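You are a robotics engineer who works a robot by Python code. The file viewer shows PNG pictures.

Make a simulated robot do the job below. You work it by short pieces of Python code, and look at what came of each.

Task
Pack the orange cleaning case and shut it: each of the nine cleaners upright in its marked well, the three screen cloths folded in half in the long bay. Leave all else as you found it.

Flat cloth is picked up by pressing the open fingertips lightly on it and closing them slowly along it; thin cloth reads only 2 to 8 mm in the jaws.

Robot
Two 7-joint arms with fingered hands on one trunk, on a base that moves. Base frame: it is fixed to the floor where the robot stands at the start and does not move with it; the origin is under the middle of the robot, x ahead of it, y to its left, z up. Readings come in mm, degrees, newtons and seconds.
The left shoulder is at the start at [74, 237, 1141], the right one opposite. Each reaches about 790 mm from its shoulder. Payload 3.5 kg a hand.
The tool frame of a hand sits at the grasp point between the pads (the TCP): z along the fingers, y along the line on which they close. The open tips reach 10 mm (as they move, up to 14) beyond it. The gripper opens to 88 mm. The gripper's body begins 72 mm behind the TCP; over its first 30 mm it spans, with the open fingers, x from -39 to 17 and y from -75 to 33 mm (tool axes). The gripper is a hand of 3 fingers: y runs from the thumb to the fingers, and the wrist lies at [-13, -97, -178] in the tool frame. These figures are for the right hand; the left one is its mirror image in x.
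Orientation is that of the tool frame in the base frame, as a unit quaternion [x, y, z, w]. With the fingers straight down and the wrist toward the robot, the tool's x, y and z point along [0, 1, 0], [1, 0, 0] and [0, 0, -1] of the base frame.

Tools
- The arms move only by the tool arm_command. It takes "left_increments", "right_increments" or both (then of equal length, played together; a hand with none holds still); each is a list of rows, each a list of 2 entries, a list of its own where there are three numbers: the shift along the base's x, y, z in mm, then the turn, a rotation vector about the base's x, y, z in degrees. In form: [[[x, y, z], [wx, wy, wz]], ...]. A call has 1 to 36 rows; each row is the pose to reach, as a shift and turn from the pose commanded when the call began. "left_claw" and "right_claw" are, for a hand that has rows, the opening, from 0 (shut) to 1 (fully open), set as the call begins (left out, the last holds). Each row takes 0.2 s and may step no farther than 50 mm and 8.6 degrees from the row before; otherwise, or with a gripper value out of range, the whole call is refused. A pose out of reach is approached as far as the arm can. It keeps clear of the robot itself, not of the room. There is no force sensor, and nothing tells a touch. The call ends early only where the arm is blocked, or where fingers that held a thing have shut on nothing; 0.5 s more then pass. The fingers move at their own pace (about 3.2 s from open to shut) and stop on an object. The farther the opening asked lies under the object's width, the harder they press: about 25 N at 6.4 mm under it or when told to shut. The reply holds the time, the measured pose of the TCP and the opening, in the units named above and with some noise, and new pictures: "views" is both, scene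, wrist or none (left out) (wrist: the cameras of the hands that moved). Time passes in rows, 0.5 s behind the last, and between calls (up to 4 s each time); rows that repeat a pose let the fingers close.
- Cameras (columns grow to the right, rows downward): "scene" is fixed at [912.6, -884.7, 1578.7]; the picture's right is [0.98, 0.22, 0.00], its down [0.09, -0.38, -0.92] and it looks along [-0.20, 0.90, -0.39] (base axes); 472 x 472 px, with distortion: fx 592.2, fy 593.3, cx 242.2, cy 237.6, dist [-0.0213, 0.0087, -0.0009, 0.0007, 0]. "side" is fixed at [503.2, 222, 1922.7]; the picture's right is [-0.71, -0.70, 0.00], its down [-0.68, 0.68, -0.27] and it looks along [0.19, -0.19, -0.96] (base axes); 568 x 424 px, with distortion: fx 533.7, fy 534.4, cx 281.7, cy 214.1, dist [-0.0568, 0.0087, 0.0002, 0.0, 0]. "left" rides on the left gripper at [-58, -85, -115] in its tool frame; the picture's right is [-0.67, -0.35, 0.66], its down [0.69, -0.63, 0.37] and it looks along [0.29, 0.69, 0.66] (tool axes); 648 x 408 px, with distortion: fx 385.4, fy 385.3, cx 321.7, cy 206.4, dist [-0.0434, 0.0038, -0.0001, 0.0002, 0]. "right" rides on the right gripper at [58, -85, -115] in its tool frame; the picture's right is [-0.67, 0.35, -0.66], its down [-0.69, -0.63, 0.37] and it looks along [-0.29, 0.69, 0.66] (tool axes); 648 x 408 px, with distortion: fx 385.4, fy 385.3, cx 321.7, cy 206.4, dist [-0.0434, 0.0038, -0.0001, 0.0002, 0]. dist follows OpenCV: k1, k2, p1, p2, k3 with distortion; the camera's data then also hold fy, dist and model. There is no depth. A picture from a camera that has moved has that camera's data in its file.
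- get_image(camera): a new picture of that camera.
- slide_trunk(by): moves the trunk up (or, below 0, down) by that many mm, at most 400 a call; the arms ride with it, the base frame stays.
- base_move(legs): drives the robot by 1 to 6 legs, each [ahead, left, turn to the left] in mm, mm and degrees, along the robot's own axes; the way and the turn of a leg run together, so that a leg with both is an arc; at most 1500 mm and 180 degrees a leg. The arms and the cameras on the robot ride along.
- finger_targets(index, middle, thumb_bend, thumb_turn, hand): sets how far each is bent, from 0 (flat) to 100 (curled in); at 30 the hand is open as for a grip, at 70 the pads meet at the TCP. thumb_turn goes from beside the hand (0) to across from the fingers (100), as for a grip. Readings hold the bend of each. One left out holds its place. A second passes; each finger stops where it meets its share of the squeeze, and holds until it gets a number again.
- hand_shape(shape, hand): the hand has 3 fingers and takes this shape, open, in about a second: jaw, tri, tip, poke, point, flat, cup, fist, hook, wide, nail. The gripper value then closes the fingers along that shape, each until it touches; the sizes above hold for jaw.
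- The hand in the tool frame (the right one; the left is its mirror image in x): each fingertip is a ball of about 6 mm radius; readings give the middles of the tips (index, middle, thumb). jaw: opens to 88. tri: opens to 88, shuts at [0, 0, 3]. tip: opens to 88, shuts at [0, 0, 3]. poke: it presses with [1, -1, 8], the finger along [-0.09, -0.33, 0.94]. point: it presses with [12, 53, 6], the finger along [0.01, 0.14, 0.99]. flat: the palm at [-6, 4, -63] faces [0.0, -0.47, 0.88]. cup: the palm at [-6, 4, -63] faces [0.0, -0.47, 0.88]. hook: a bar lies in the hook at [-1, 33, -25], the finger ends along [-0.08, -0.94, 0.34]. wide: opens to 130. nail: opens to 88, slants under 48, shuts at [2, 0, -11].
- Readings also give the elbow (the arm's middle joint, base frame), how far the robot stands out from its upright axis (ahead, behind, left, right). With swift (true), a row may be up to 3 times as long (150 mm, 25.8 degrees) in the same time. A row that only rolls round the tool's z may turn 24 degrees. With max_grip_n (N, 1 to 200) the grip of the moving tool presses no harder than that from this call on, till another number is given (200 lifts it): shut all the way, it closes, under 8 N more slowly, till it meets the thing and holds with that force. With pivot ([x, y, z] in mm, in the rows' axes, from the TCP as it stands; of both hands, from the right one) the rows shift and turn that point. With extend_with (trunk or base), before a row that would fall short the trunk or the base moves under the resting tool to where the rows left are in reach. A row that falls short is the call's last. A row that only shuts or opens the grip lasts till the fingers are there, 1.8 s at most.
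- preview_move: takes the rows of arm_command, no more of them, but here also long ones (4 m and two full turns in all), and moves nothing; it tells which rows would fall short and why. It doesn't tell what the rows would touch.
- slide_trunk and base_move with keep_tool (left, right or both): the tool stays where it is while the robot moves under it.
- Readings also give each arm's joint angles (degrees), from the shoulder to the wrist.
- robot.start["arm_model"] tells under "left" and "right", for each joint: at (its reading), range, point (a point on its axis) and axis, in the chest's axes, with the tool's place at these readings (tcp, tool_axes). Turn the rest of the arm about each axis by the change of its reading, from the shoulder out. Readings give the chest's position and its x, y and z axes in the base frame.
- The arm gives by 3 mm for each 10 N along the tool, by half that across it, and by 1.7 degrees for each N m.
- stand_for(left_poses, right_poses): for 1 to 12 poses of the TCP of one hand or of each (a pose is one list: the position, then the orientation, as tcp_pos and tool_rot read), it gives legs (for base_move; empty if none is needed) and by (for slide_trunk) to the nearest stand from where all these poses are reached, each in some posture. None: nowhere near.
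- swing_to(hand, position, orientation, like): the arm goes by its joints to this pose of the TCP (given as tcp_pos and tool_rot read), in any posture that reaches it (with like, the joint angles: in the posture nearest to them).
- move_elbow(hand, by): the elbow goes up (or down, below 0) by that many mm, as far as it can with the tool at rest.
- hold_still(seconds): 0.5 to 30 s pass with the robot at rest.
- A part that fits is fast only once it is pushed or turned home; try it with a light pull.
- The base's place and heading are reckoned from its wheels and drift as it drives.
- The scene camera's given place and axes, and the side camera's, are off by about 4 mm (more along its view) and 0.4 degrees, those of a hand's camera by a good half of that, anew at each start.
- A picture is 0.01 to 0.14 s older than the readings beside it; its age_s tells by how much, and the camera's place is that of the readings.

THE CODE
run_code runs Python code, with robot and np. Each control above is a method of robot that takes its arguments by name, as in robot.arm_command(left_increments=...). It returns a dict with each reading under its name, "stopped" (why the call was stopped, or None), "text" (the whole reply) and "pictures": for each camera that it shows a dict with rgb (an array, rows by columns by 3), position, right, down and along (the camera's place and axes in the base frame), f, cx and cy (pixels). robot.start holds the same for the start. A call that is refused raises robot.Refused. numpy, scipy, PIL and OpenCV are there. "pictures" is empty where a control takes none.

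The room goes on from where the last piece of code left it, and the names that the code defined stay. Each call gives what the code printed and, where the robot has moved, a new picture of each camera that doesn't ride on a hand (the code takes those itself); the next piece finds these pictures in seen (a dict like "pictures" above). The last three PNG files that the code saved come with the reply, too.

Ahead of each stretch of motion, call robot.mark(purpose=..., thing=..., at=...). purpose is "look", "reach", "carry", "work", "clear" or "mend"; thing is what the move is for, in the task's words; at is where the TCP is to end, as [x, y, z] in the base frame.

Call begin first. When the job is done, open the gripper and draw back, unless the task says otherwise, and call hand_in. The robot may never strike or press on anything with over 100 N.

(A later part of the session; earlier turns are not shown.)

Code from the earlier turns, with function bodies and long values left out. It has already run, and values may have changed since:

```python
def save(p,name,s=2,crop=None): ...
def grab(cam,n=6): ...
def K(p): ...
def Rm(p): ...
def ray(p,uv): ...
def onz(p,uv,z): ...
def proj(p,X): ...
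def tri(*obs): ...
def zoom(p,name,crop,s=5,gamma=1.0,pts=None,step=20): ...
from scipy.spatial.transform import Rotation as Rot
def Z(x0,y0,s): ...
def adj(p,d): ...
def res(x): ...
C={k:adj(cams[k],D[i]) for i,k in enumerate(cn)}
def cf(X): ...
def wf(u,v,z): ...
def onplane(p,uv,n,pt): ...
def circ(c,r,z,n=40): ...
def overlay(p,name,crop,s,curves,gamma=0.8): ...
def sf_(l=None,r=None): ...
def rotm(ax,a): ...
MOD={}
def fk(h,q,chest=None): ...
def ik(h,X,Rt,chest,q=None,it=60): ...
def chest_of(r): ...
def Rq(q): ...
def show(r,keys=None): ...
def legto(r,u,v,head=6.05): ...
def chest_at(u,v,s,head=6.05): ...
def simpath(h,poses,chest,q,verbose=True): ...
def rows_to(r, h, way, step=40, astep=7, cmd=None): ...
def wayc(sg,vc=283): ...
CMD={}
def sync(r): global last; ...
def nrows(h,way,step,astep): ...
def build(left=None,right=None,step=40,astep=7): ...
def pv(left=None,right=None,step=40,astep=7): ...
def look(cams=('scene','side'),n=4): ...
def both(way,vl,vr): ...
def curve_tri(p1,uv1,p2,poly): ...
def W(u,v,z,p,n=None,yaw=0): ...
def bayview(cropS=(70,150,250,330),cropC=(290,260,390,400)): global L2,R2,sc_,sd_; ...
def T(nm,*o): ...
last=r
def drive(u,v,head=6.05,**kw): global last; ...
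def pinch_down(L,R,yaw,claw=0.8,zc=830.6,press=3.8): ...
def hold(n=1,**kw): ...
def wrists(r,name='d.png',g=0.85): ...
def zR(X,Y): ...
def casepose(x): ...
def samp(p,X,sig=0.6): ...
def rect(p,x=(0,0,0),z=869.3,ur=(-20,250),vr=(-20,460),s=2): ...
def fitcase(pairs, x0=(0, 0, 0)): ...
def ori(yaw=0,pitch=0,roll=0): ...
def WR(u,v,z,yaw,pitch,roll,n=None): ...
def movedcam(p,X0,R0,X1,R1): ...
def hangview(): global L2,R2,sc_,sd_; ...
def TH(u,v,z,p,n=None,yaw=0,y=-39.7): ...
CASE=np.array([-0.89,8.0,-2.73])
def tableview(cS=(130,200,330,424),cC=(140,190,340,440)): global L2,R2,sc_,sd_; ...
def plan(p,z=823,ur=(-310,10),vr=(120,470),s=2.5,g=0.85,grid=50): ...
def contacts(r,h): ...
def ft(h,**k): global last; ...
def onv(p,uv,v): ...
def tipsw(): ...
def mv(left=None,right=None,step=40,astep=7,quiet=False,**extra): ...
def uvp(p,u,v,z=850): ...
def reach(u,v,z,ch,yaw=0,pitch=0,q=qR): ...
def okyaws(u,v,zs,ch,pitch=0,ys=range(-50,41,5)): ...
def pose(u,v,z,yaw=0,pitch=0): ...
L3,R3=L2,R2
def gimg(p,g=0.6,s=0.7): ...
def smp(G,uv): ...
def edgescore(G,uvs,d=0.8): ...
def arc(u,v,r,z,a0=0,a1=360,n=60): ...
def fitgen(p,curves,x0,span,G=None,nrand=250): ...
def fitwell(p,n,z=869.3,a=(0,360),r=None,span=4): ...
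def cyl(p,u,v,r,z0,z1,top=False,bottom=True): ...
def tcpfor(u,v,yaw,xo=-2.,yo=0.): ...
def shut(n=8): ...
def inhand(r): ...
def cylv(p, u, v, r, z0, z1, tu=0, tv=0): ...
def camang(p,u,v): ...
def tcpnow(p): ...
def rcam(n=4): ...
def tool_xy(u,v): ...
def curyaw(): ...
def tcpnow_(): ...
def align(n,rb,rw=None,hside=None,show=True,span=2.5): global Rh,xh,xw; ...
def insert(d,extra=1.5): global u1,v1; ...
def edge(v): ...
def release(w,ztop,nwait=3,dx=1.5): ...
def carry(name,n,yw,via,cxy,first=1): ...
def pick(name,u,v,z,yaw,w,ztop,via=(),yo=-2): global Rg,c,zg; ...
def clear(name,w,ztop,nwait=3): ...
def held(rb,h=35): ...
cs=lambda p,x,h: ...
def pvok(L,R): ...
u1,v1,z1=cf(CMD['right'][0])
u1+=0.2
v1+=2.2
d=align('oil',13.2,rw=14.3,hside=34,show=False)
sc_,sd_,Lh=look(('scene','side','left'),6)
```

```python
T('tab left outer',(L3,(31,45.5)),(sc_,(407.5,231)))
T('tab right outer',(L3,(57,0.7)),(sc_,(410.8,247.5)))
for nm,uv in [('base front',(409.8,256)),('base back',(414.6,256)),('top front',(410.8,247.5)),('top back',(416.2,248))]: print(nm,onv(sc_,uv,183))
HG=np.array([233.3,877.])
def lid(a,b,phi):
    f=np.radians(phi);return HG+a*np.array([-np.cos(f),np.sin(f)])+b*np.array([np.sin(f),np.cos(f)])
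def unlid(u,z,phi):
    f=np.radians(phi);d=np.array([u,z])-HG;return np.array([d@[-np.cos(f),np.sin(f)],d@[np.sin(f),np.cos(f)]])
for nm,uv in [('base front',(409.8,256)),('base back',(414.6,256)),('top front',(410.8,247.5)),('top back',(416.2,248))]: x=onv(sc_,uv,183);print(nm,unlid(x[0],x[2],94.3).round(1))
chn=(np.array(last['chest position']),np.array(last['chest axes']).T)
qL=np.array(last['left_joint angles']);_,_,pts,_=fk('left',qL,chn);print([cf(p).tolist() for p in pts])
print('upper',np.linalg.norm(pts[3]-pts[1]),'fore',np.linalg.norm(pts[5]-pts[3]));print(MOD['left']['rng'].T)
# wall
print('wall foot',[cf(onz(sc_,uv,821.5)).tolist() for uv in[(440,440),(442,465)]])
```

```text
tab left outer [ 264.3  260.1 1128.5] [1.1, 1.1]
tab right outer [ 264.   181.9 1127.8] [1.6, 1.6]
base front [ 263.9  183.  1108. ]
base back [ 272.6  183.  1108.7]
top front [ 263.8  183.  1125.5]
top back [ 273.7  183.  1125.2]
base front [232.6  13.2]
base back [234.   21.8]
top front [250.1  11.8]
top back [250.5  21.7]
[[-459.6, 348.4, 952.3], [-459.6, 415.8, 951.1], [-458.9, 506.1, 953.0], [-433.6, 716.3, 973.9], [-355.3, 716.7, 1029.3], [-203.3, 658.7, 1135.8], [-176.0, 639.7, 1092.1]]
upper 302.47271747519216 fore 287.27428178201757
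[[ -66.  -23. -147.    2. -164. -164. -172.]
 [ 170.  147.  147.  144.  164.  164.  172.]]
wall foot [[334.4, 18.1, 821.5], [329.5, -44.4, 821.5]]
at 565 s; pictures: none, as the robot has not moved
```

```python
def chest2(u,v,s,head=6.05):
    # from the two measured states: trunk -70 and -150
    k=(-s-70)/80;Rz=Rot.from_euler('z',head,degrees=True)
    return (wf(u,v,0)+Rz.apply([54.4+37.4*k,-3+2.4*k,1062.7-96.6*k]),(Rz*Rot.from_euler('y',14.6+8.4*k,degrees=True)).as_matrix())
def arcpose(phi,p,v=235,a=244.5,b=27.7,yf=10.,zf=3.5,roll=0):
    F=lid(a,b,phi);R_=ori(0,p)*Rot.from_euler('y',roll,degrees=True)
    return (wf(F[0],v,F[1])-R_.apply([0,yf,zf]),R_)
def runarc(stand,p0,pp,pe,q=qL,roll=0,v=235):
    ch=chest2(*stand);print('stand',stand,'p',p0,pp,pe,'roll',roll)
    ps=[W(stand[0]+520,stand[1]+330,1080,25,yaw=-15),arcpose(94.3,p0,v,a=268,b=36,roll=roll),arcpose(94.3,p0,v,b=36,roll=roll),arcpose(86,(p0+pp)/2,v,roll=roll),arcpose(78,pp,v,roll=roll)]+[arcpose(f,pp+(pe-pp)*(78-f)/78,v,roll=roll) for f in(60,40,20,0)]
    simpath('left',[x[:2] for x in ps],ch,q)
runarc((-577,171,-150),60,32,68)
runarc((-563,20,-150),45,22,70)
runarc((-563,20,-90),45,20,70)
```

```text
stand (-577, 171, -150) p 60 32 68 roll 0
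left [ -57.  501. 1080.] err 0.0 [ 18. 108.  46. 112. 117. -72.  46.] elbow [-414.  697. 1053.]
left [ 281.3  235.  1134.6] err 371.3 [-46. 145.  90.  68.  35. -62. 109.] elbow [-265.  591. 1092.]
left [ 279.5  235.  1111.2] err 364.8 [-48. 145.  90.  71.  32. -63. 112.] elbow [-262.  592. 1086.]
left [ 234.4  235.  1118.1] err 320.0 [-42. 145.  91.  71.  58. -65.  96.] elbow [-270.  588. 1104.]
left [ 199.2  235.  1119.6] err 303.1 [-38. 145.  92.  68.  82. -72.  85.] elbow [-277.  584. 1117.]
left [ 125.1  235.  1098.8] err 199.1 [-36. 145.  90.  89.  71. -78. 103.] elbow [-279.  584. 1120.]
left [  54.7  235.  1050. ] err 134.0 [-40. 145.  89. 112.  59. -94. 126.] elbow [-273.  586. 1110.]
left [  4.8 235.  979.9] err 144.0 [ -53.  145.   88.  129.   50. -121.  148.] elbow [-258.  596. 1072.]
left [-18.2 235.  896.7] err 215.4 [ -64.  145.   82.  134.   46. -155.  170.] elbow [-253.  607. 1033.]
stand (-563, 20, -150) p 45 22 70 roll 0
left [ -43.  350. 1080.] err 0.0 [ 18. 108.  46. 112. 117. -72.  46.] elbow [-400.  546. 1053.]
left [ 279.7  235.  1137. ] err 245.1 [-43. 145.  87.  52.  71. -41.  64.] elbow [-254.  438. 1099.]
left [ 278.   235.  1113.5] err 230.2 [-46. 145.  89.  55.  65. -41.  68.] elbow [-251.  440. 1092.]
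left [ 233.6  235.  1120.2] err 197.3 [-42. 145.  91.  56.  87. -56.  57.] elbow [-257.  436. 1105.]
left [ 199.   235.  1121.4] err 193.1 [-38. 145.  91.  53. 103. -71.  53.] elbow [-262.  434. 1115.]
left [ 124.7  235.  1100.1] err 8.1 [-36. 145.  88.  86.  84. -65.  76.] elbow [-265.  433. 1121.]
left [  54.3  235.  1050.7] err 0.2 [-38. 132.  84. 119.  57. -71. 107.] elbow [-305.  483. 1100.]
left [  4.7 235.  980.1] err 0.0 [-49. 129.  78. 138.  29. -89. 135.] elbow [-308.  501. 1071.]
left [-17.9 235.  896.5] err 0.3 [ -64.  139.   63.  138.    7. -118.  163.] elbow [-262.  480. 1029.]
stand (-563, 20, -90) p 45 20 70 roll 0
left [ -43.  350. 1080.] err 0.2 [ 17. 105.  26. 118. 104. -55.  44.] elbow [-431.  548. 1116.]
left [ 279.7  235.  1137. ] err 272.2 [-58. 145.  89.  55.  55. -37.  76.] elbow [-280.  446. 1154.]
left [ 278.   235.  1113.5] err 264.3 [-61. 145.  90.  58.  50. -37.  81.] elbow [-278.  448. 1146.]
left [ 233.6  235.  1120.4] err 221.5 [-56. 145.  90.  59.  78. -49.  63.] elbow [-282.  444. 1162.]
left [ 199.   235.  1121.8] err 211.9 [-53. 145.  91.  56.  98. -63.  55.] elbow [-286.  441. 1172.]
left [ 124.7  235.  1100.3] err 36.9 [-52. 145.  88.  87.  73. -58.  81.] elbow [-286.  441. 1172.]
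left [  54.2  235.  1050.9] err 0.3 [-59. 137.  86. 117.  41. -68. 115.] elbow [-309.  476. 1151.]
left [  4.7 235.  980.1] err 0.2 [-64. 138.  70. 131.  15. -91. 147.] elbow [-302.  479. 1130.]
left [-17.9 235.  896.5] err 128.6 [ -64.  145.   56.  127.   10. -130.  170.] elbow [-277.  459. 1122.]
at 565 s; pictures: none, as the robot has not moved
```

```python
def runarc(stand,p0,pp,pe,q,roll=0,v=235,h='left'):
    ch=chest2(*stand);print('stand',stand,'p',p0,pp,pe,'roll',roll,h)
    ps=[arcpose(94.3,p0,v,a=268,b=36,roll=roll),arcpose(94.3,p0,v,b=36,roll=roll),arcpose(86,(p0+pp)/2,v,roll=roll),arcpose(78,pp,v,roll=roll)]+[arcpose(f,pp+(pe-pp)*(78-f)/78,v,roll=roll) for f in(60,40,20,0)]
    q,e,_=ik(h,*ps[0],ch,q,200)
    simpath(h,ps,ch,q)
ql=np.array([110,20,-35,47,55,-60,52.])
runarc((-577,171,-150),60,32,68,ql)
runarc((-563,20,-150),45,22,70,ql)
runarc((-563,20,-70),45,20,70,ql)
runarc((-563,20,-70),45,20,70,np.array([120,30,-80,47,80,-50,52.]))
```

```text
stand (-577, 171, -150) p 60 32 68 roll 0 left
left [ 281.3  235.  1134.6] err 0.3 [118.  25. -42.  45.  14. -50.  71.] elbow [-136.  394. 1018.]
left [ 279.5  235.  1111.2] err 0.2 [114.  26. -42.  50.  11. -52.  73.] elbow [-134.  404. 1000.]
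left [ 234.4  235.  1118.1] err 0.1 [116.  27. -36.  59.  34. -74.  65.] elbow [-136.  412. 1014.]
left [ 199.2  235.  1119.6] err 0.0 [120.  25. -30.  57.  50. -93.  64.] elbow [-140.  399. 1036.]
left [ 125.1  235.  1098.8] err 0.1 [ 107.   30.  -28.   91.   50. -110.   80.] elbow [-134.  442.  972.]
left [  54.7  235.  1050. ] err 0.0 [  94.   31.  -31.  117.   43. -121.   91.] elbow [-144.  467.  906.]
left [  4.8 235.  979.9] err 0.1 [  82.   34.  -43.  132.   24. -121.   99.] elbow [-170.  495.  846.]
left [-18.2 235.  896.7] err 0.1 [  73.   39.  -62.  133.   -4. -115.  111.] elbow [-203.  527.  809.]
stand (-563, 20, -150) p 45 22 70 roll 0 left
left [ 279.7  235.  1137. ] err 0.1 [115.  41. -33.  52.  48. -61.  44.] elbow [-134.  333. 1029.]
left [ 278.   235.  1113.5] err 0.2 [111.  43. -33.  57.  46. -62.  48.] elbow [-134.  344. 1010.]
left [ 233.6  235.  1120.2] err 0.0 [114.  44. -31.  61.  60. -83.  50.] elbow [-138.  349. 1028.]
left [ 199.   235.  1121.4] err 0.0 [ 118.   43.  -29.   58.   73. -101.   54.] elbow [-141.  340. 1049.]
left [ 124.7  235.  1100.1] err 0.1 [ 102.   55.  -25.   97.   73. -106.   73.] elbow [-164.  416.  991.]
left [  54.3  235.  1050.7] err 0.1 [  84.   64.  -20.  126.   62. -104.   87.] elbow [-208.  471.  939.]
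left [  4.7 235.  980.1] err 19.4 [ 61.  65. -20. 142.  32. -97.  95.] elbow [-261.  500.  871.]
left [-17.9 235.  896.5] err 22.0 [ 40.  61. -31. 142. -17. -81. 102.] elbow [-331.  504.  800.]
stand (-563, 20, -70) p 45 20 70 roll 0 left
left [ 279.7  235.  1137. ] err 0.0 [ 99.  37. -38.  49.  39. -47.  47.] elbow [-167.  331. 1085.]
left [ 278.   235.  1113.5] err 0.2 [ 95.  38. -38.  52.  36. -47.  50.] elbow [-169.  339. 1069.]
left [ 233.6  235.  1120.4] err 0.0 [ 97.  41. -35.  60.  54. -69.  50.] elbow [-174.  354. 1083.]
left [ 199.   235.  1121.8] err 0.0 [100.  41. -34.  59.  68. -87.  52.] elbow [-174.  349. 1103.]
left [ 124.7  235.  1100.3] err 0.1 [ 84.  54. -31.  97.  62. -90.  72.] elbow [-213.  428. 1047.]
left [  54.2  235.  1050.9] err 0.1 [ 65.  60. -29. 124.  41. -87.  87.] elbow [-267.  477.  993.]
left [  4.7 235.  980.1] err 0.2 [ 44.  59. -33. 135.   5. -79.  97.] elbow [-329.  493.  925.]
left [-17.9 235.  896.5] err 0.3 [ 28.  53. -41. 126. -42. -69. 115.] elbow [-388.  480.  866.]
stand (-563, 20, -70) p 45 20 70 roll 0 left
left [ 279.7  235.  1137. ] err 0.1 [114.  46. -83.  49.  53. -34.  69.] elbow [-182.  345. 1152.]
left [ 278.   235.  1113.5] err 0.0 [111.  47. -82.  53.  47. -35.  75.] elbow [-182.  353. 1141.]
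left [ 233.6  235.  1120.4] err 0.0 [117.  52. -85.  61.  73. -48.  64.] elbow [-199.  372. 1174.]
left [ 199.   235.  1121.8] err 0.0 [120.  53. -84.  60.  93. -63.  56.] elbow [-205.  369. 1191.]
left [ 124.7  235.  1100.3] err 0.2 [121.  71. -89.  98.  66. -61.  90.] elbow [-259.  446. 1194.]
left [  54.2  235.  1050.9] err 0.2 [111.  80. -90. 125.  37. -74. 120.] elbow [-289.  487. 1163.]
left [  4.7 235.  980.1] err 0.2 [ 93.  78. -93. 136.  10. -95. 141.] elbow [-284.  499. 1104.]
left [-17.9 235.  896.5] err 0.2 [  75.   67.  -98.  127.  -14. -113.  156.] elbow [-271.  487. 1017.]
at 565 s; pictures: none, as the robot has not moved
```

```python
for s in(-150,-70):
    ch=chest2(-577,171,s)
    for p0 in(15,20,25,30,35,45):
        o_=[]
        for roll in(0,-25,25):
            q,e,pts=ik('left',*arcpose(94.3,p0,240,a=266,b=34,roll=roll),ch,np.array([120,30,-70,47,60,-40,60.]),300);o_.append(f'{e:5.1f} {q.round(0)}')
        print(s,p0,' | '.join(o_))
runarc((-577,171,-70),40,22,70,np.array([120,25,-75,40,60,-40,60.]),v=240)
runarc((-577,171,-150),40,22,70,np.array([130,25,-75,40,60,-40,60.]),v=240)
```

```text
-150 15 543.1 [ 136.   28.  -61.   15.   92.  -78. -170.] | 539.9 [ 126.   31.  -40.   22.   91.  -71. -170.] | 603.1 [ -47.  145.   68.    4. -128. -162.   83.]
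-150 20 194.0 [ 136.    5. -127.    4.  -64.   83.  158.] | 534.8 [ 123.   34.  -45.   29.   90.  -65. -170.] | 530.9 [ 141.   21.  -85.   13.   90.  -79. -170.]
-150 25 512.9 [ 135.   33.  -75.   29.   90.  -65. -170.] | 531.6 [ 121.   38.  -51.   36.   90.  -56. -170.] | 518.3 [ 142.   22.  -92.   17.   90.  -74. -170.]
-150 30 493.5 [ 136.   36.  -85.   35.   90.  -57. -170.] |  37.7 [137.  14. -75.   4. 129. -54.  12.] | 494.4 [ 143.   23. -100.   22.   90.  -70. -170.]
-150 35  70.8 [ 144.   27. -113.   29.  109.  -46.   53.] |  10.7 [134.  28. -73.  18. 108. -42.  29.] | 470.7 [ 127.  -21. -108.    4. -115.   85. -170.]
-150 45   0.2 [133.  25. -70.  28.  58. -50.  60.] |   0.1 [127.  34. -62.  35.  79. -33.  41.] |  28.4 [ 137.    3. -120.    4.   92.  -53.   53.]
-70 15 548.4 [ 118.   24.  -67.   17.   91.  -65. -170.] | 246.8 [ 124.   18. -130.   20.  -26.   59.  170.] | 294.3 [ 124.   -3. -145.    4. -162. -100.   50.]
-70 20 119.5 [ 135.   35. -120.   57.  -81.   36.  170.] | 112.1 [ 125.   25. -113.   19.  -39.   41.  170.] | 210.6 [ 140.   14. -138.   45.  -78.   61. -147.]
-70 25 226.4 [ 135.   15. -145.   26. -162.  -46.   33.] | 379.0 [118.  15. -98.   4. -58. 104. 124.] | 316.0 [ 135.    3. -145.    4. -162.  -73.   47.]
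-70 30 160.0 [123.   1.  98.  26.  78.  47. 162.] |  47.1 [118.  23. -78.  16. 114. -34.  23.] | 968.1 [ -64.  145.  -17.  133.  -92.  162. -170.]
-70 35  29.0 [ 120.   11. -108.    4.  116.  -41.   35.] |  26.3 [114.  25. -73.  23. 103. -30.  26.] | 658.2 [130.  11.  91.   4. -54. 160.  33.]
-70 45   0.2 [117.  17. -74.  19.  50. -36.  63.] |   0.3 [112.  25. -66.  24.  90. -19.  23.] |  50.8 [122.   5. 145.   4. 162. -53.  66.]
stand (-577, 171, -70) p 40 22 70 roll 0 left
left [ 279.4  240.  1137.8] err 19.0 [ 125.   18. -116.   21.   95.  -32.   60.] elbow [-189.  316. 1129.]
left [ 277.6  240.  1114.4] err 3.2 [ 121.   13. -111.   11.   95.  -32.   54.] elbow [-187.  327. 1134.]
left [ 233.5  240.  1120.7] err 0.3 [ 131.   26. -113.   39.   95.  -43.   68.] elbow [-198.  379. 1201.]
left [ 199.   240.  1121.4] err 0.0 [ 133.   30. -109.   45.  106.  -54.   64.] elbow [-206.  392. 1220.]
left [ 124.7  240.  1100.1] err 0.0 [ 149.   40. -128.   88.   70.  -48.  116.] elbow [-258.  431. 1290.]
left [  54.3  240.  1050.7] err 0.0 [ 149.   41. -130.  114.   50.  -77.  157.] elbow [-259.  438. 1291.]
left [  4.7 240.  980.1] err 0.3 [ 120.   43. -113.  124.   44. -123.  170.] elbow [-196.  480. 1168.]
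left [-17.9 240.  896.5] err 0.2 [  91.   38. -107.  116.   20. -141.  170.] elbow [-190.  496. 1016.]
stand (-577, 171, -150) p 40 22 70 roll 0 left
left [ 279.4  240.  1137.8] err 10.1 [140.  22. -97.  18.  91. -46.  51.] elbow [-171.  313. 1088.]
left [ 277.6  240.  1114.4] err 771.0 [ 157.    2.  -24.    7.  162. -162.  -92.] elbow [-224.  228. 1099.]
left [ 233.5  240.  1120.7] err 432.6 [ 144.   45. -100.   56.   90.  -55. -170.] elbow [-188.  463. 1140.]
left [ 199.   240.  1121.4] err 436.1 [ 136.   47.  -76.   59.   91.  -79. -170.] elbow [-178.  477. 1117.]
left [ 124.7  240.  1100.1] err 330.8 [ 165.   53. -122.   90.   85.  -55. -170.] elbow [-261.  491. 1211.]
left [  54.3  240.  1050.7] err 227.9 [ 168.   29. -145.  120.   69.  -60. -170.] elbow [-252.  371. 1217.]
left [  4.7 240.  980.1] err 39.3 [ 168.   33. -139.  133.   61. -102. -170.] elbow [-254.  391. 1221.]
left [-17.9 240.  896.5] err 0.0 [ 156.   13. -144.  132.   90. -150. -126.] elbow [-210.  302. 1149.]
at 565 s; pictures: none, as the robot has not moved
```

```python
for j3 in(-50,-65):
    runarc((-577,171,-150),50,24,66,np.array([128,25,j3,40,45,-50,62.]),v=235)
runarc((-577,171,-150),48,22,66,np.array([125,32,-62,40,70,-35,45.]),v=235,roll=-15)
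```

```text
stand (-577, 171, -150) p 50 24 66 roll 0 left
left [ 280.2  235.  1136.1] err 0.0 [127.  25. -54.  35.  38. -52.  63.] elbow [-148.  378. 1063.]
left [ 278.4  235.  1112.7] err 0.2 [123.  27. -55.  42.  35. -55.  69.] elbow [-142.  396. 1045.]
left [ 233.8  235.  1119.6] err 0.1 [126.  29. -49.  48.  54. -75.  64.] elbow [-146.  404. 1063.]
left [ 199.  235. 1121.] err 0.0 [130.  27. -44.  43.  68. -90.  62.] elbow [-154.  389. 1085.]
left [ 124.8  235.  1100. ] err 0.1 [ 118.   40.  -44.   86.   67. -107.   88.] elbow [-146.  469. 1036.]
left [  54.2  235.  1050.9] err 0.1 [ 108.   45.  -47.  115.   61. -119.  108.] elbow [-151.  510.  993.]
left [  4.4 235.  980.4] err 0.1 [  97.   45.  -56.  132.   44. -130.  122.] elbow [-157.  524.  934.]
left [-18.5 235.  897. ] err 0.1 [  88.   44.  -75.  134.   15. -131.  132.] elbow [-172.  531.  879.]
stand (-577, 171, -150) p 50 24 66 roll 0 left
left [ 280.2  235.  1136.1] err 0.2 [129.  26. -63.  35.  43. -50.  67.] elbow [-150.  382. 1072.]
left [ 278.4  235.  1112.7] err 0.2 [126.  29. -64.  42.  40. -53.  73.] elbow [-145.  399. 1058.]
left [ 233.8  235.  1119.6] err 0.1 [129.  32. -59.  48.  60. -72.  67.] elbow [-151.  410. 1078.]
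left [ 199.  235. 1121.] err 0.0 [133.  30. -55.  43.  75. -87.  64.] elbow [-159.  396. 1097.]
left [ 124.8  235.  1100. ] err 0.2 [ 124.   45.  -56.   86.   72. -100.   92.] elbow [-159.  484. 1069.]
left [  54.2  235.  1050.9] err 0.1 [ 117.   52.  -60.  115.   64. -112.  115.] elbow [-166.  526. 1042.]
left [  4.4 235.  980.4] err 0.1 [ 108.   51.  -68.  133.   51. -129.  134.] elbow [-160.  532.  990.]
left [-18.5 235.  897. ] err 0.1 [  96.   46.  -83.  134.   26. -139.  146.] elbow [-160.  526.  919.]
stand (-577, 171, -150) p 48 22 66 roll -15 left
left [ 280.1  235.9 1136.4] err 0.2 [128.  32. -65.  38.  59. -38.  57.] elbow [-149.  414. 1071.]
left [ 278.3  235.9 1112.9] err 0.3 [125.  35. -66.  44.  54. -39.  65.] elbow [-146.  431. 1058.]
left [ 233.7  235.9 1119.9] err 0.0 [128.  38. -63.  51.  73. -59.  64.] elbow [-155.  444. 1081.]
left [ 199.   235.9 1121.3] err 0.0 [132.  37. -61.  47.  89. -75.  63.] elbow [-161.  434. 1100.]
left [ 124.8  235.9 1100.1] err 0.2 [127.  55. -65.  89.  76. -77.  91.] elbow [-181.  526. 1087.]
left [  54.2  235.9 1051. ] err 0.1 [121.  63. -67. 118.  58. -85. 116.] elbow [-197.  571. 1064.]
left [  4.5 235.9 980.4] err 0.2 [ 109.   62.  -72.  136.   36. -101.  134.] elbow [-190.  581. 1012.]
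left [-18.4 235.9 896.9] err 0.1 [  95.   56.  -85.  138.    6. -111.  142.] elbow [-184.  575.  933.]
at 565 s; pictures: none, as the robot has not moved
```

```python
sync(last)
def arcway(p0=50,pp=24,pe=64,v=235):
    return [arcpose(94.3,p0,v,a=270,b=-30),arcpose(94.3,p0,v,a=268,b=35),arcpose(94.3,p0,v,b=35),arcpose(86,(p0+pp)/2,v),arcpose(78,pp,v)]+[arcpose(f,pp+(pe-pp)*(78-f)/78,v) for f in(60,40,20,0)]
for first in ([W(-60,450,1070,20,yaw=-18),W(110,300,1140,42,yaw=-3)],[W(-90,420,1000,5,yaw=-25),W(-20,340,1080,25,yaw=-10),W(110,280,1140,42,yaw=-3)]):
    print(pvok(first+arcway(),None))
qL=np.array(last['left_joint angles']);chn=(np.array(last['chest position']),np.array(last['chest axes']).T)
pre=W(150,260,1150,46)
qp,e,pts=ik('left',*pre,chn,np.array([126,30,-58,70,45,-65,75.]),200);print(qp.round(0),e,cf(pts[3]))
for t in np.linspace(0,1,9):
    X,R_,pts,_=fk('left',qL+(qp-qL)*t,chn);print(round(t,2),cf(X),'elbow',cf(pts[3]))
```

```text
left hand would fall short: row 2, 3, 4, 5, 6, 7, 8, 9, 10, 11 (row 2: the arm would meet the other arm; short by 73.0 mm and 8.0 degrees; another posture of the arm reaches the last pose; with extend_with the robot looks for a place from which the rows are in reach)
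left fingertips at the last pose, as now bent (base frame): [[732.0, 206.0, 933.0], [732.0, 220.0, 933.0], [701.0, 211.0, 871.0]]
False
left hand would fall short: row 2, 3, 4, 5, 6, 7, 8, 9, 10, 11, 12 (row 2: the arm would meet the other arm; short by 69.0 mm and 13.0 degrees; another posture of the arm reaches the last pose; with extend_with the robot looks for a place from which the rows are in reach)
left fingertips at the last pose, as now bent (base frame): [[732.0, 206.0, 933.0], [732.0, 220.0, 933.0], [701.0, 211.0, 871.0]]
False
[123.  47. -53.  84.  57. -89.  85.] 0.16749563043446325 [-161.2  495.6 1064.3]
0.0 [-130.4  592.8  958.4] elbow [-433.6  716.3  973.9]
0.12 [-91.6 607.9 943.1] elbow [-409.9  714.6  941.5]
0.25 [-44.5 603.3 929.8] elbow [-373.1  705.6  916.7]
0.38 [  8.1 577.9 925.6] elbow [-327.   688.3  904.1]
0.5 [ 60.7 533.4 935.9] elbow [-277.1  662.4  907.1]
0.62 [106.8 474.3 963.9] elbow [-229.9  628.6  926.7]
0.75 [ 140.2  405.9 1010.2] elbow [-191.5  588.2  961.8]
0.88 [ 155.9  333.3 1073.3] elbow [-167.4  543.1 1009.3]
1.0 [ 149.9  260.  1149.9] elbow [-161.2  495.6 1064.3]
at 565 s; pictures: scene, side
```

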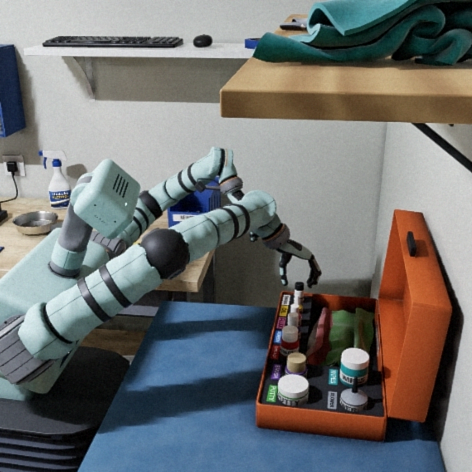

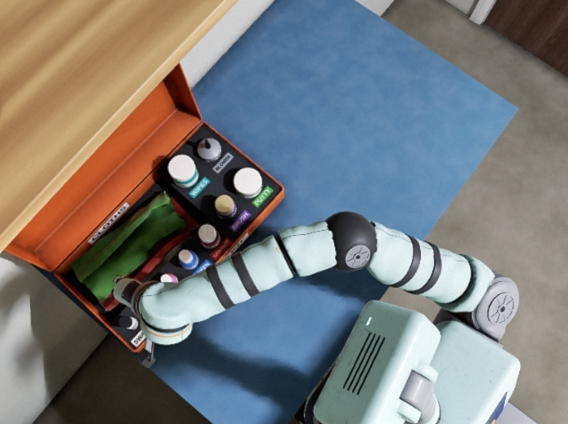

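```python
robot.mark(purpose="clear",thing="oil",at=[float(x) for x in wf(-90,-80,1000)])
ways=[W(25,335,972,0,yaw=9),W(-45,160,1000,0,yaw=2),W(-90,-80,1000,0,yaw=-8)]
if pvok(None,ways): r=mv(None,ways)
sc_,sd_=look(('scene','side'),8)
save(plan(sd_,880,(-20,250),(-20,450),2.4,0.7),'a.png',1);zoom(sc_,'b.png',(240,270,400,440),6,0.7)
print(fitcase([(C['scene'],sc_,[(2,16,60,430)])],CASE))
for first in ([W(-60,450,1070,20,yaw=-18),W(110,300,1140,42,yaw=-3)],[W(-90,420,1000,5,yaw=-25),W(-20,340,1080,25,yaw=-10),W(110,280,1140,42,yaw=-3)]):
    print(pvok(first+arcway(),None))
```

```text
right t 567.9 at [-89.9 -80.2 999.4] err [ 0.1 -0.2 -0.6] rot [-0.2 -0.2 -0. ] w 40.6 tips [[4.3, 25.8, 2.7], [-9.7, 27.4, 3.0], [-0.6, -28.6, 3.9]] q [ 153.  102.  -91.  130. -122.  110. -147.]
(array([-3.61991137,  9.55753566, -3.22277687]), np.float64(0.6259019226459096))
True
True
at 568 s; pictures: scene, side, a.png, b.png
```

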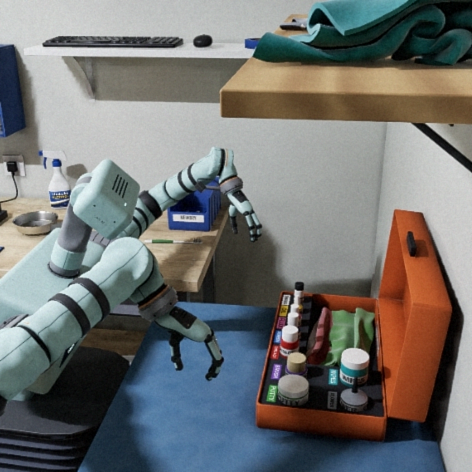

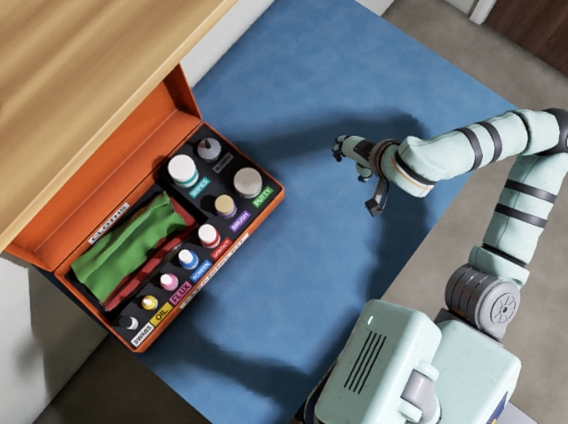

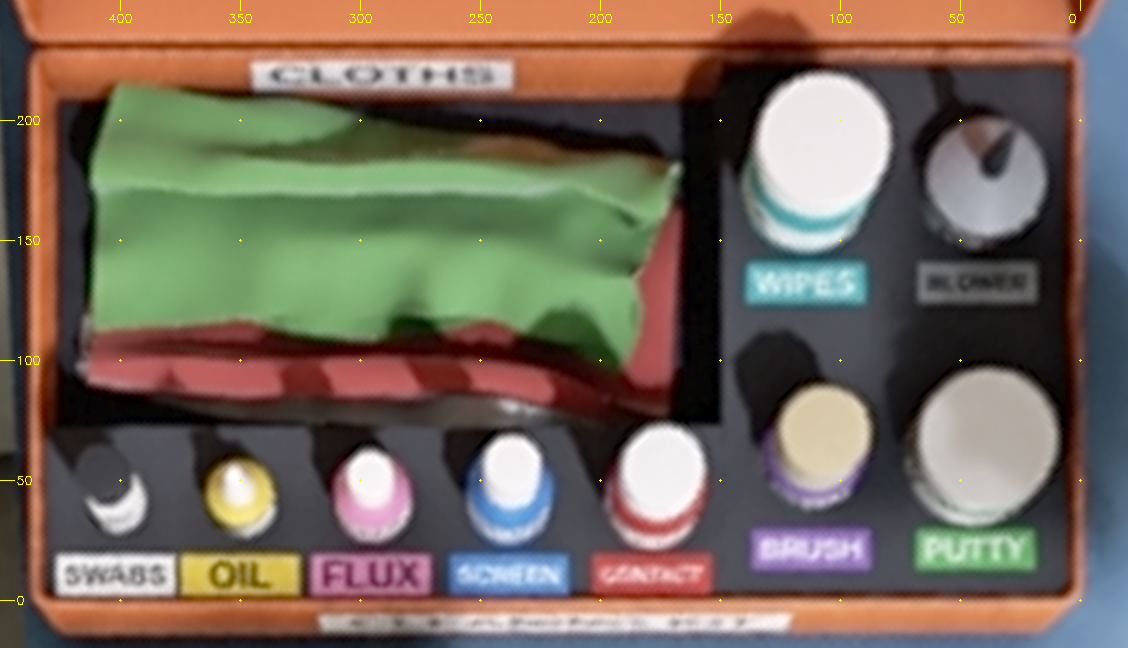

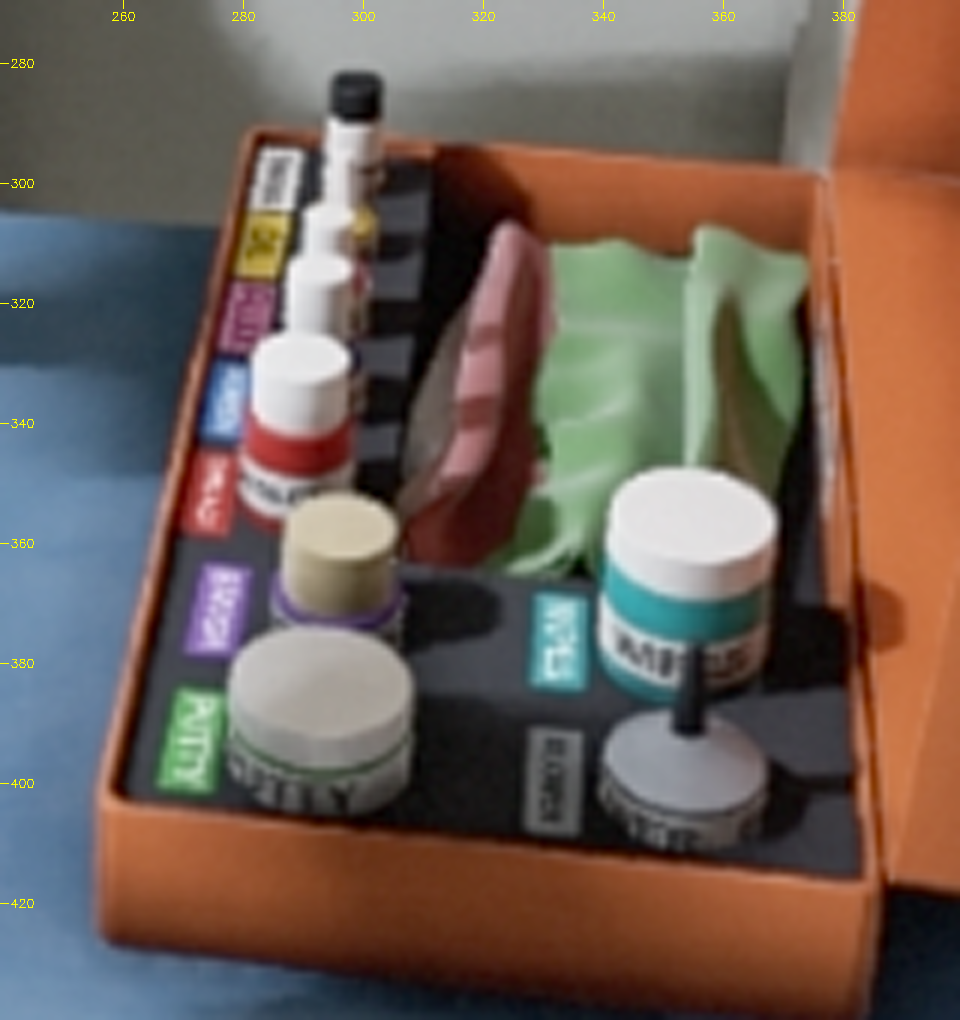

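```python
pre=arcpose(94.3,50,235,a=270,b=-30)
robot.mark(purpose="reach",thing="lid of the cleaning case",at=[float(x) for x in arcpose(94.3,50,235,b=34)[0]])
r=robot.finger_targets(index=64,middle=64,thumb_bend=15,hand='left');last=r
print(r['left_bend'],r['left_fingertips'])
r=mv([W(-60,450,1070,20,yaw=-18),W(110,300,1140,42,yaw=-3),pre],None)
print('elbow',cf(r['left_elbow']),r['left_bend']);tipsw()
Lh,sc_=look(('left','scene'),4)
def box(phi,a0,a1,b0,b1,v0,v1):
    P_=lambda a,b,v:wf(lid(a,b,phi)[0],v,lid(a,b,phi)[1])
    out=[np.array([P_(a0,b0,v),P_(a1,b0,v),P_(a1,b1,v),P_(a0,b1,v),P_(a0,b0,v)]) for v in(v0,v1)]
    out+=[np.linspace(P_(a,b,v0),P_(a,b,v1),12) for a in(a0,a1) for b in(b0,b1)];return out
overlay(Lh,'a.png',(0,0,648,408),1.8,box(94.3,233,252,11.5,21.7,182,260)+box(94.3,233,233,0,63,120,330))
zoom(sc_,'b.png',(310,150,460,300),6,0.8)
```

```text
[64.0, 64.0, 23.0, 100.0] [[-4.5, 13.7, 3.1], [8.1, 13.0, 4.4], [6.0, -57.0, -2.5]]
left t 573.8 at [ 213.7  234.8 1143.1] err [-0.8 -0.3  0. ] rot [ 0.2  0.2 -0. ] w 58.1 tips [[-4.5, 13.7, 3.1], [8.1, 13.0, 4.4], [7.3, -58.6, -3.0]] q [120.  35. -47.  67.  41. -76.  75.]
elbow [-145.   441.3 1041. ] [64.0, 64.0, 12.0, 100.0]
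left [[224.9, 230.2, 1151.5], [225.4, 242.8, 1150.2], [173.6, 242.2, 1100.3]]
right [[-64.6, -80.9, 997.0], [-64.9, -94.9, 996.7], [-119.1, -78.2, 995.6]]
at 574 s; pictures: scene, side, a.png, b.png
```

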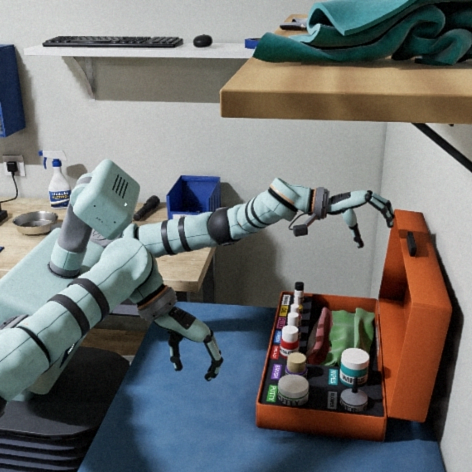

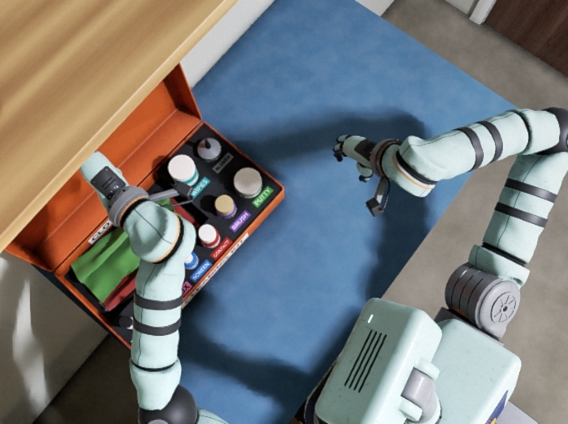

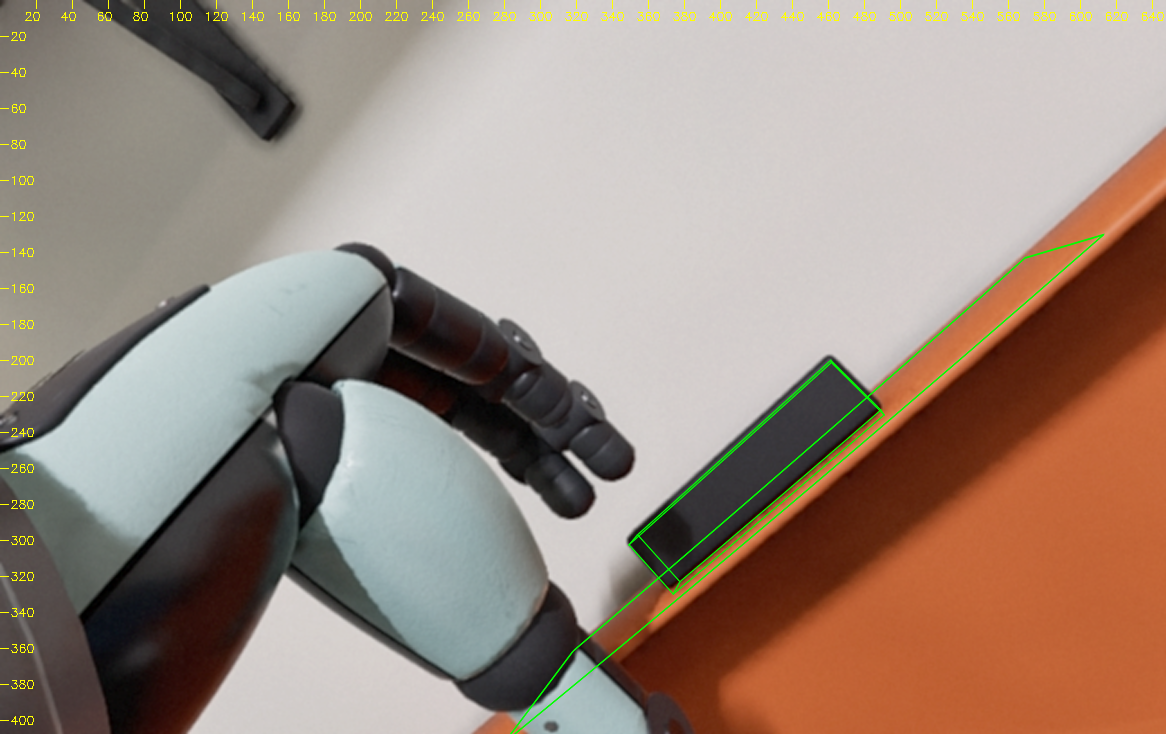

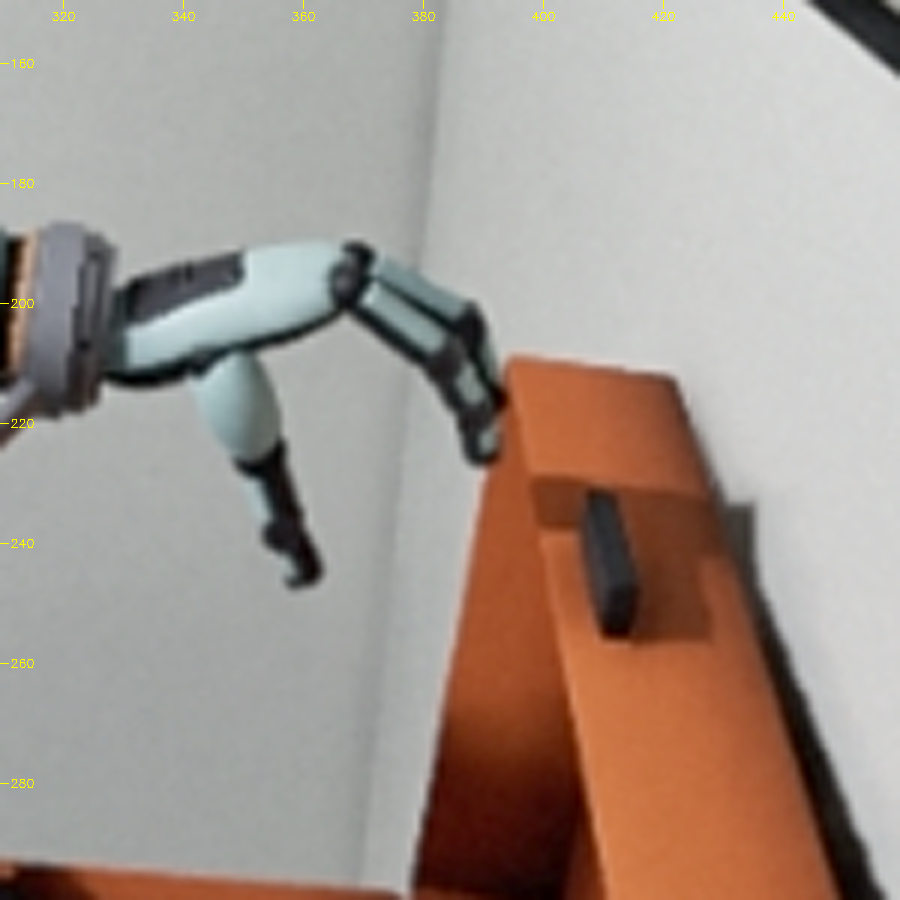

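```python
def ap(phi,p,n=None,**k):
    k.setdefault('yf',13.4);k.setdefault('zf',3.7);k.setdefault('v',230)
    return arcpose(phi,p,**k)+((n,) if n else ())
sc0=sc_
ways=[ap(94.3,50,a=267,b=10,n=1),ap(94.3,50,a=265,b=33,n=1),ap(94.3,50,a=256,b=38,n=1),ap(94.3,50,a=244,b=38,n=1)]
assert pvok(ways,None)
r=mv(ways,None)
robot.mark(purpose="work",thing="lid of the cleaning case",at=[float(x) for x in ap(0,62)[0]])
r=mv([ap(94.3,48,a=244,b=31,n=1),ap(91,44,a=244,b=30,n=2),ap(88,40,a=244,b=29,n=2)],None)
print('elbow',cf(r['left_elbow']),r['left_bend']);tipsw()
def lidview(phi,cropS=(310,150,460,300),s=6):
    global Lh,sc_
    Lh,sc_=look(('left','scene'),4)
    overlay(Lh,'a.png',(200,100,560,408),3,box(phi,233,252,11.5,21.7,182,260))
    overlay(sc_,'b.png',(230,170,470,450),3.6,box(phi,0,233.5,0,63,0,0)[:1]+[np.array([wf(0,0,821.5),wf(0,0,877),wf(233,0,877),wf(233,0,821.5)])])
    zoom(sc_,'c.png',cropS,s,0.8)
lidview(88)
```

```text
left t 575.7 at [ 278.5  232.4 1108.9] err [ 0.3  2.4 -0.7] rot [ 0.3 -0.2 -0.1] w 58.1 tips [[-4.5, 13.7, 3.1], [8.1, 13.0, 4.4], [7.3, -58.6, -3.0]] q [122.  27. -51.  44.  32. -56.  68.]
left t 577.2 at [ 241.1  231.7 1115.6] err [-0.1  1.7 -0.5] rot [ 0.4 -0.  -0.1] w 56.6 tips [[-3.5, 10.9, 3.1], [8.1, 13.0, 4.4], [7.1, -59.9, -2.2]] q [124.  29. -48.  51.  49. -73.  65.]
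elbow [-145.9  407.3 1054. ] [66.0, 64.0, 11.0, 100.0]
left [[251.5, 228.1, 1120.2], [253.9, 239.7, 1120.7], [193.9, 239.1, 1078.8]]
right [[-64.2, -81.8, 996.5], [-64.6, -95.9, 996.3], [-118.8, -79.1, 995.1]]
at 577 s; pictures: scene, side, a.png, b.png, c.png
```

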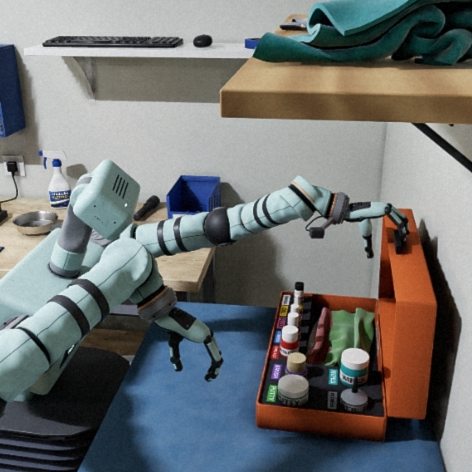

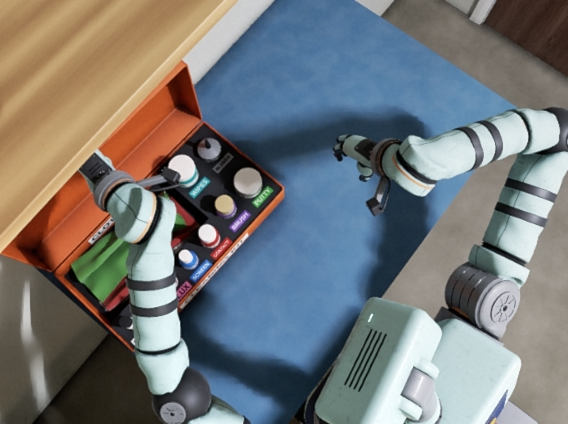

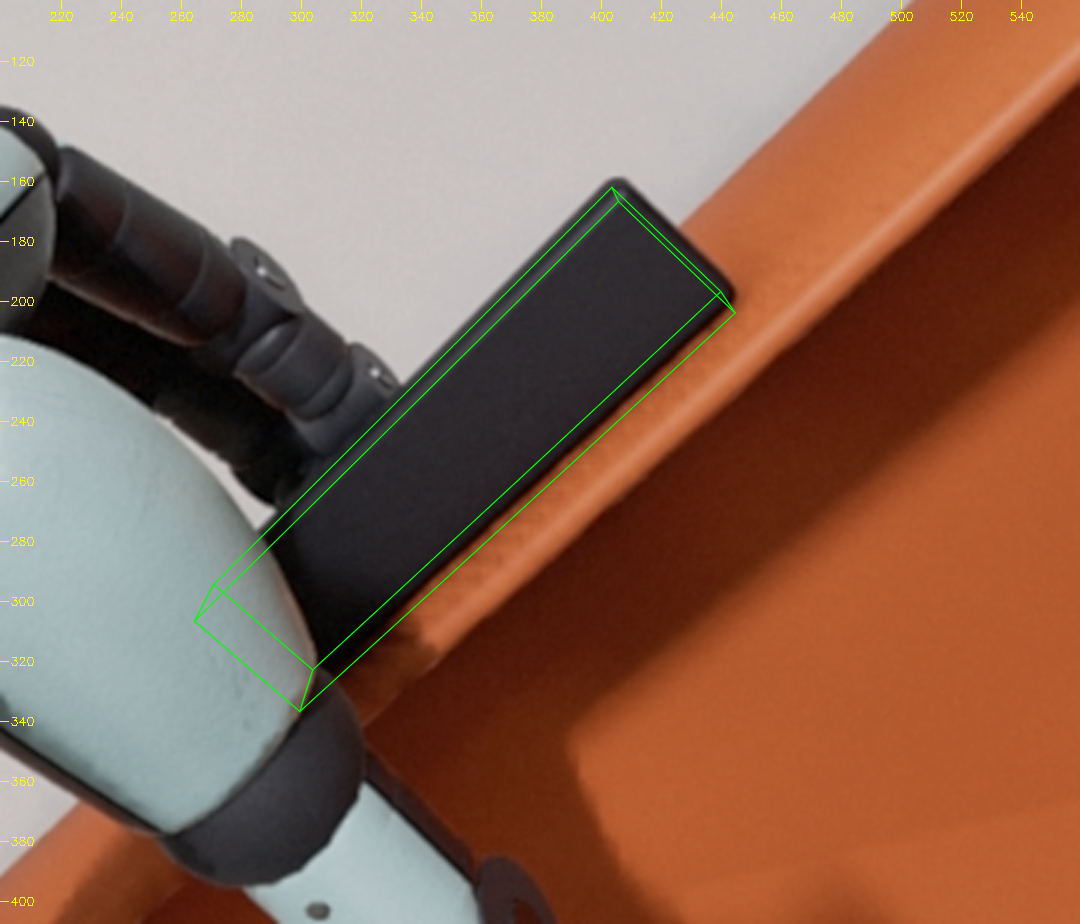

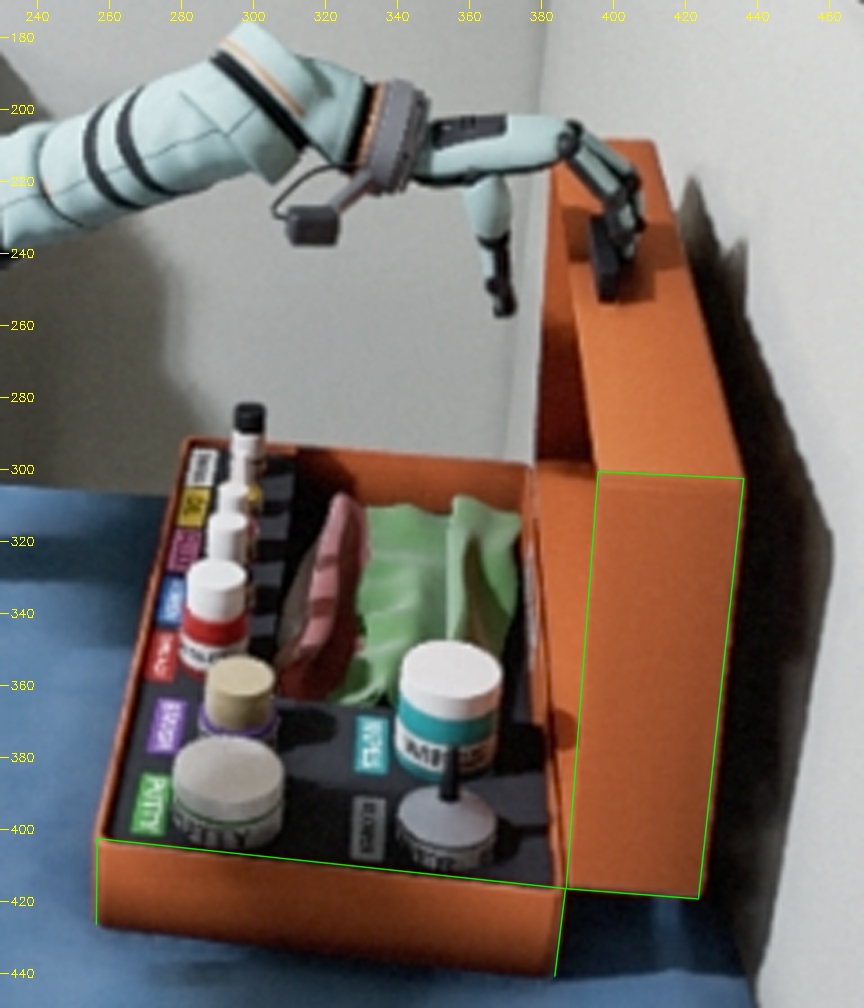

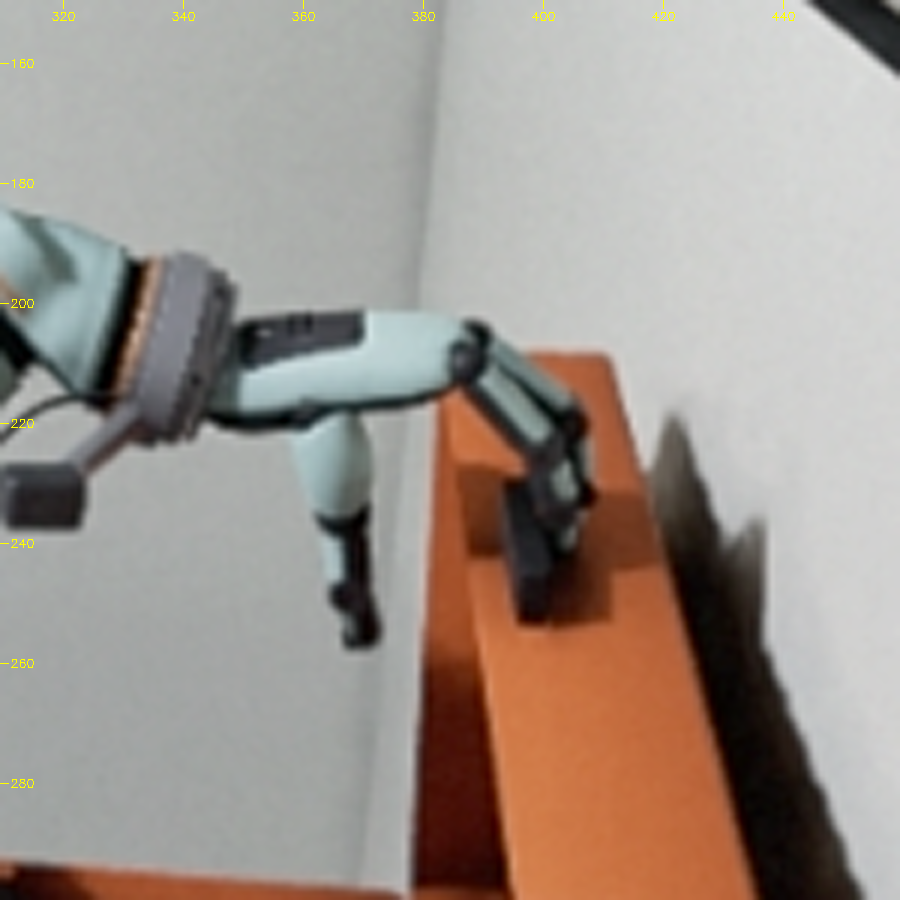

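```python
ways=[ap(85,34,a=245,b=28.5,n=2),ap(81,27,a=246,b=28,n=2),ap(78.5,20,a=246.5,b=28,n=2)]
assert pvok(ways,None)
r=mv(ways,None,left_claw=0,max_grip_n=12)
print(r['left_bend'])
r=mv([(*CMD['left'],1)],None,left_claw=0)
print('elbow',cf(r['left_elbow']),r['left_bend']);tipsw()
lidview(78.5,(300,150,450,300))
```

```text
left t 578.9 at [ 198.   231.7 1123. ] err [ 0.1  1.7 -0. ] rot [ 0.2  0.2 -0.2] w 21.8 tips [[-5.1, 11.9, 2.5], [9.7, 10.7, 4.6], [-0.3, -24.6, 3.6]] q [134.  23. -40.  32.  68. -92.  57.]
[65.0, 65.0, 55.0, 100.0]
left t 580.3 at [ 198.2  231.8 1122.6] err [ 0.3  1.9 -0.4] rot [ 0.2  0.1 -0.1] w 5.9 tips [[-5.0, 9.7, 2.6], [9.0, 9.9, 3.7], [-0.5, -8.0, 2.8]] q [134.  23. -40.  33.  68. -92.  57.]
elbow [-165.4  365.3 1100. ] [67.0, 66.0, 68.0, 100.0]
left [[208.2, 226.8, 1123.4], [208.8, 240.8, 1122.5], [191.6, 231.4, 1117.2]]
right [[-64.2, -81.6, 996.6], [-64.6, -95.7, 996.4], [-118.8, -78.9, 995.2]]
at 580 s; pictures: scene, side, a.png, b.png, c.png
```

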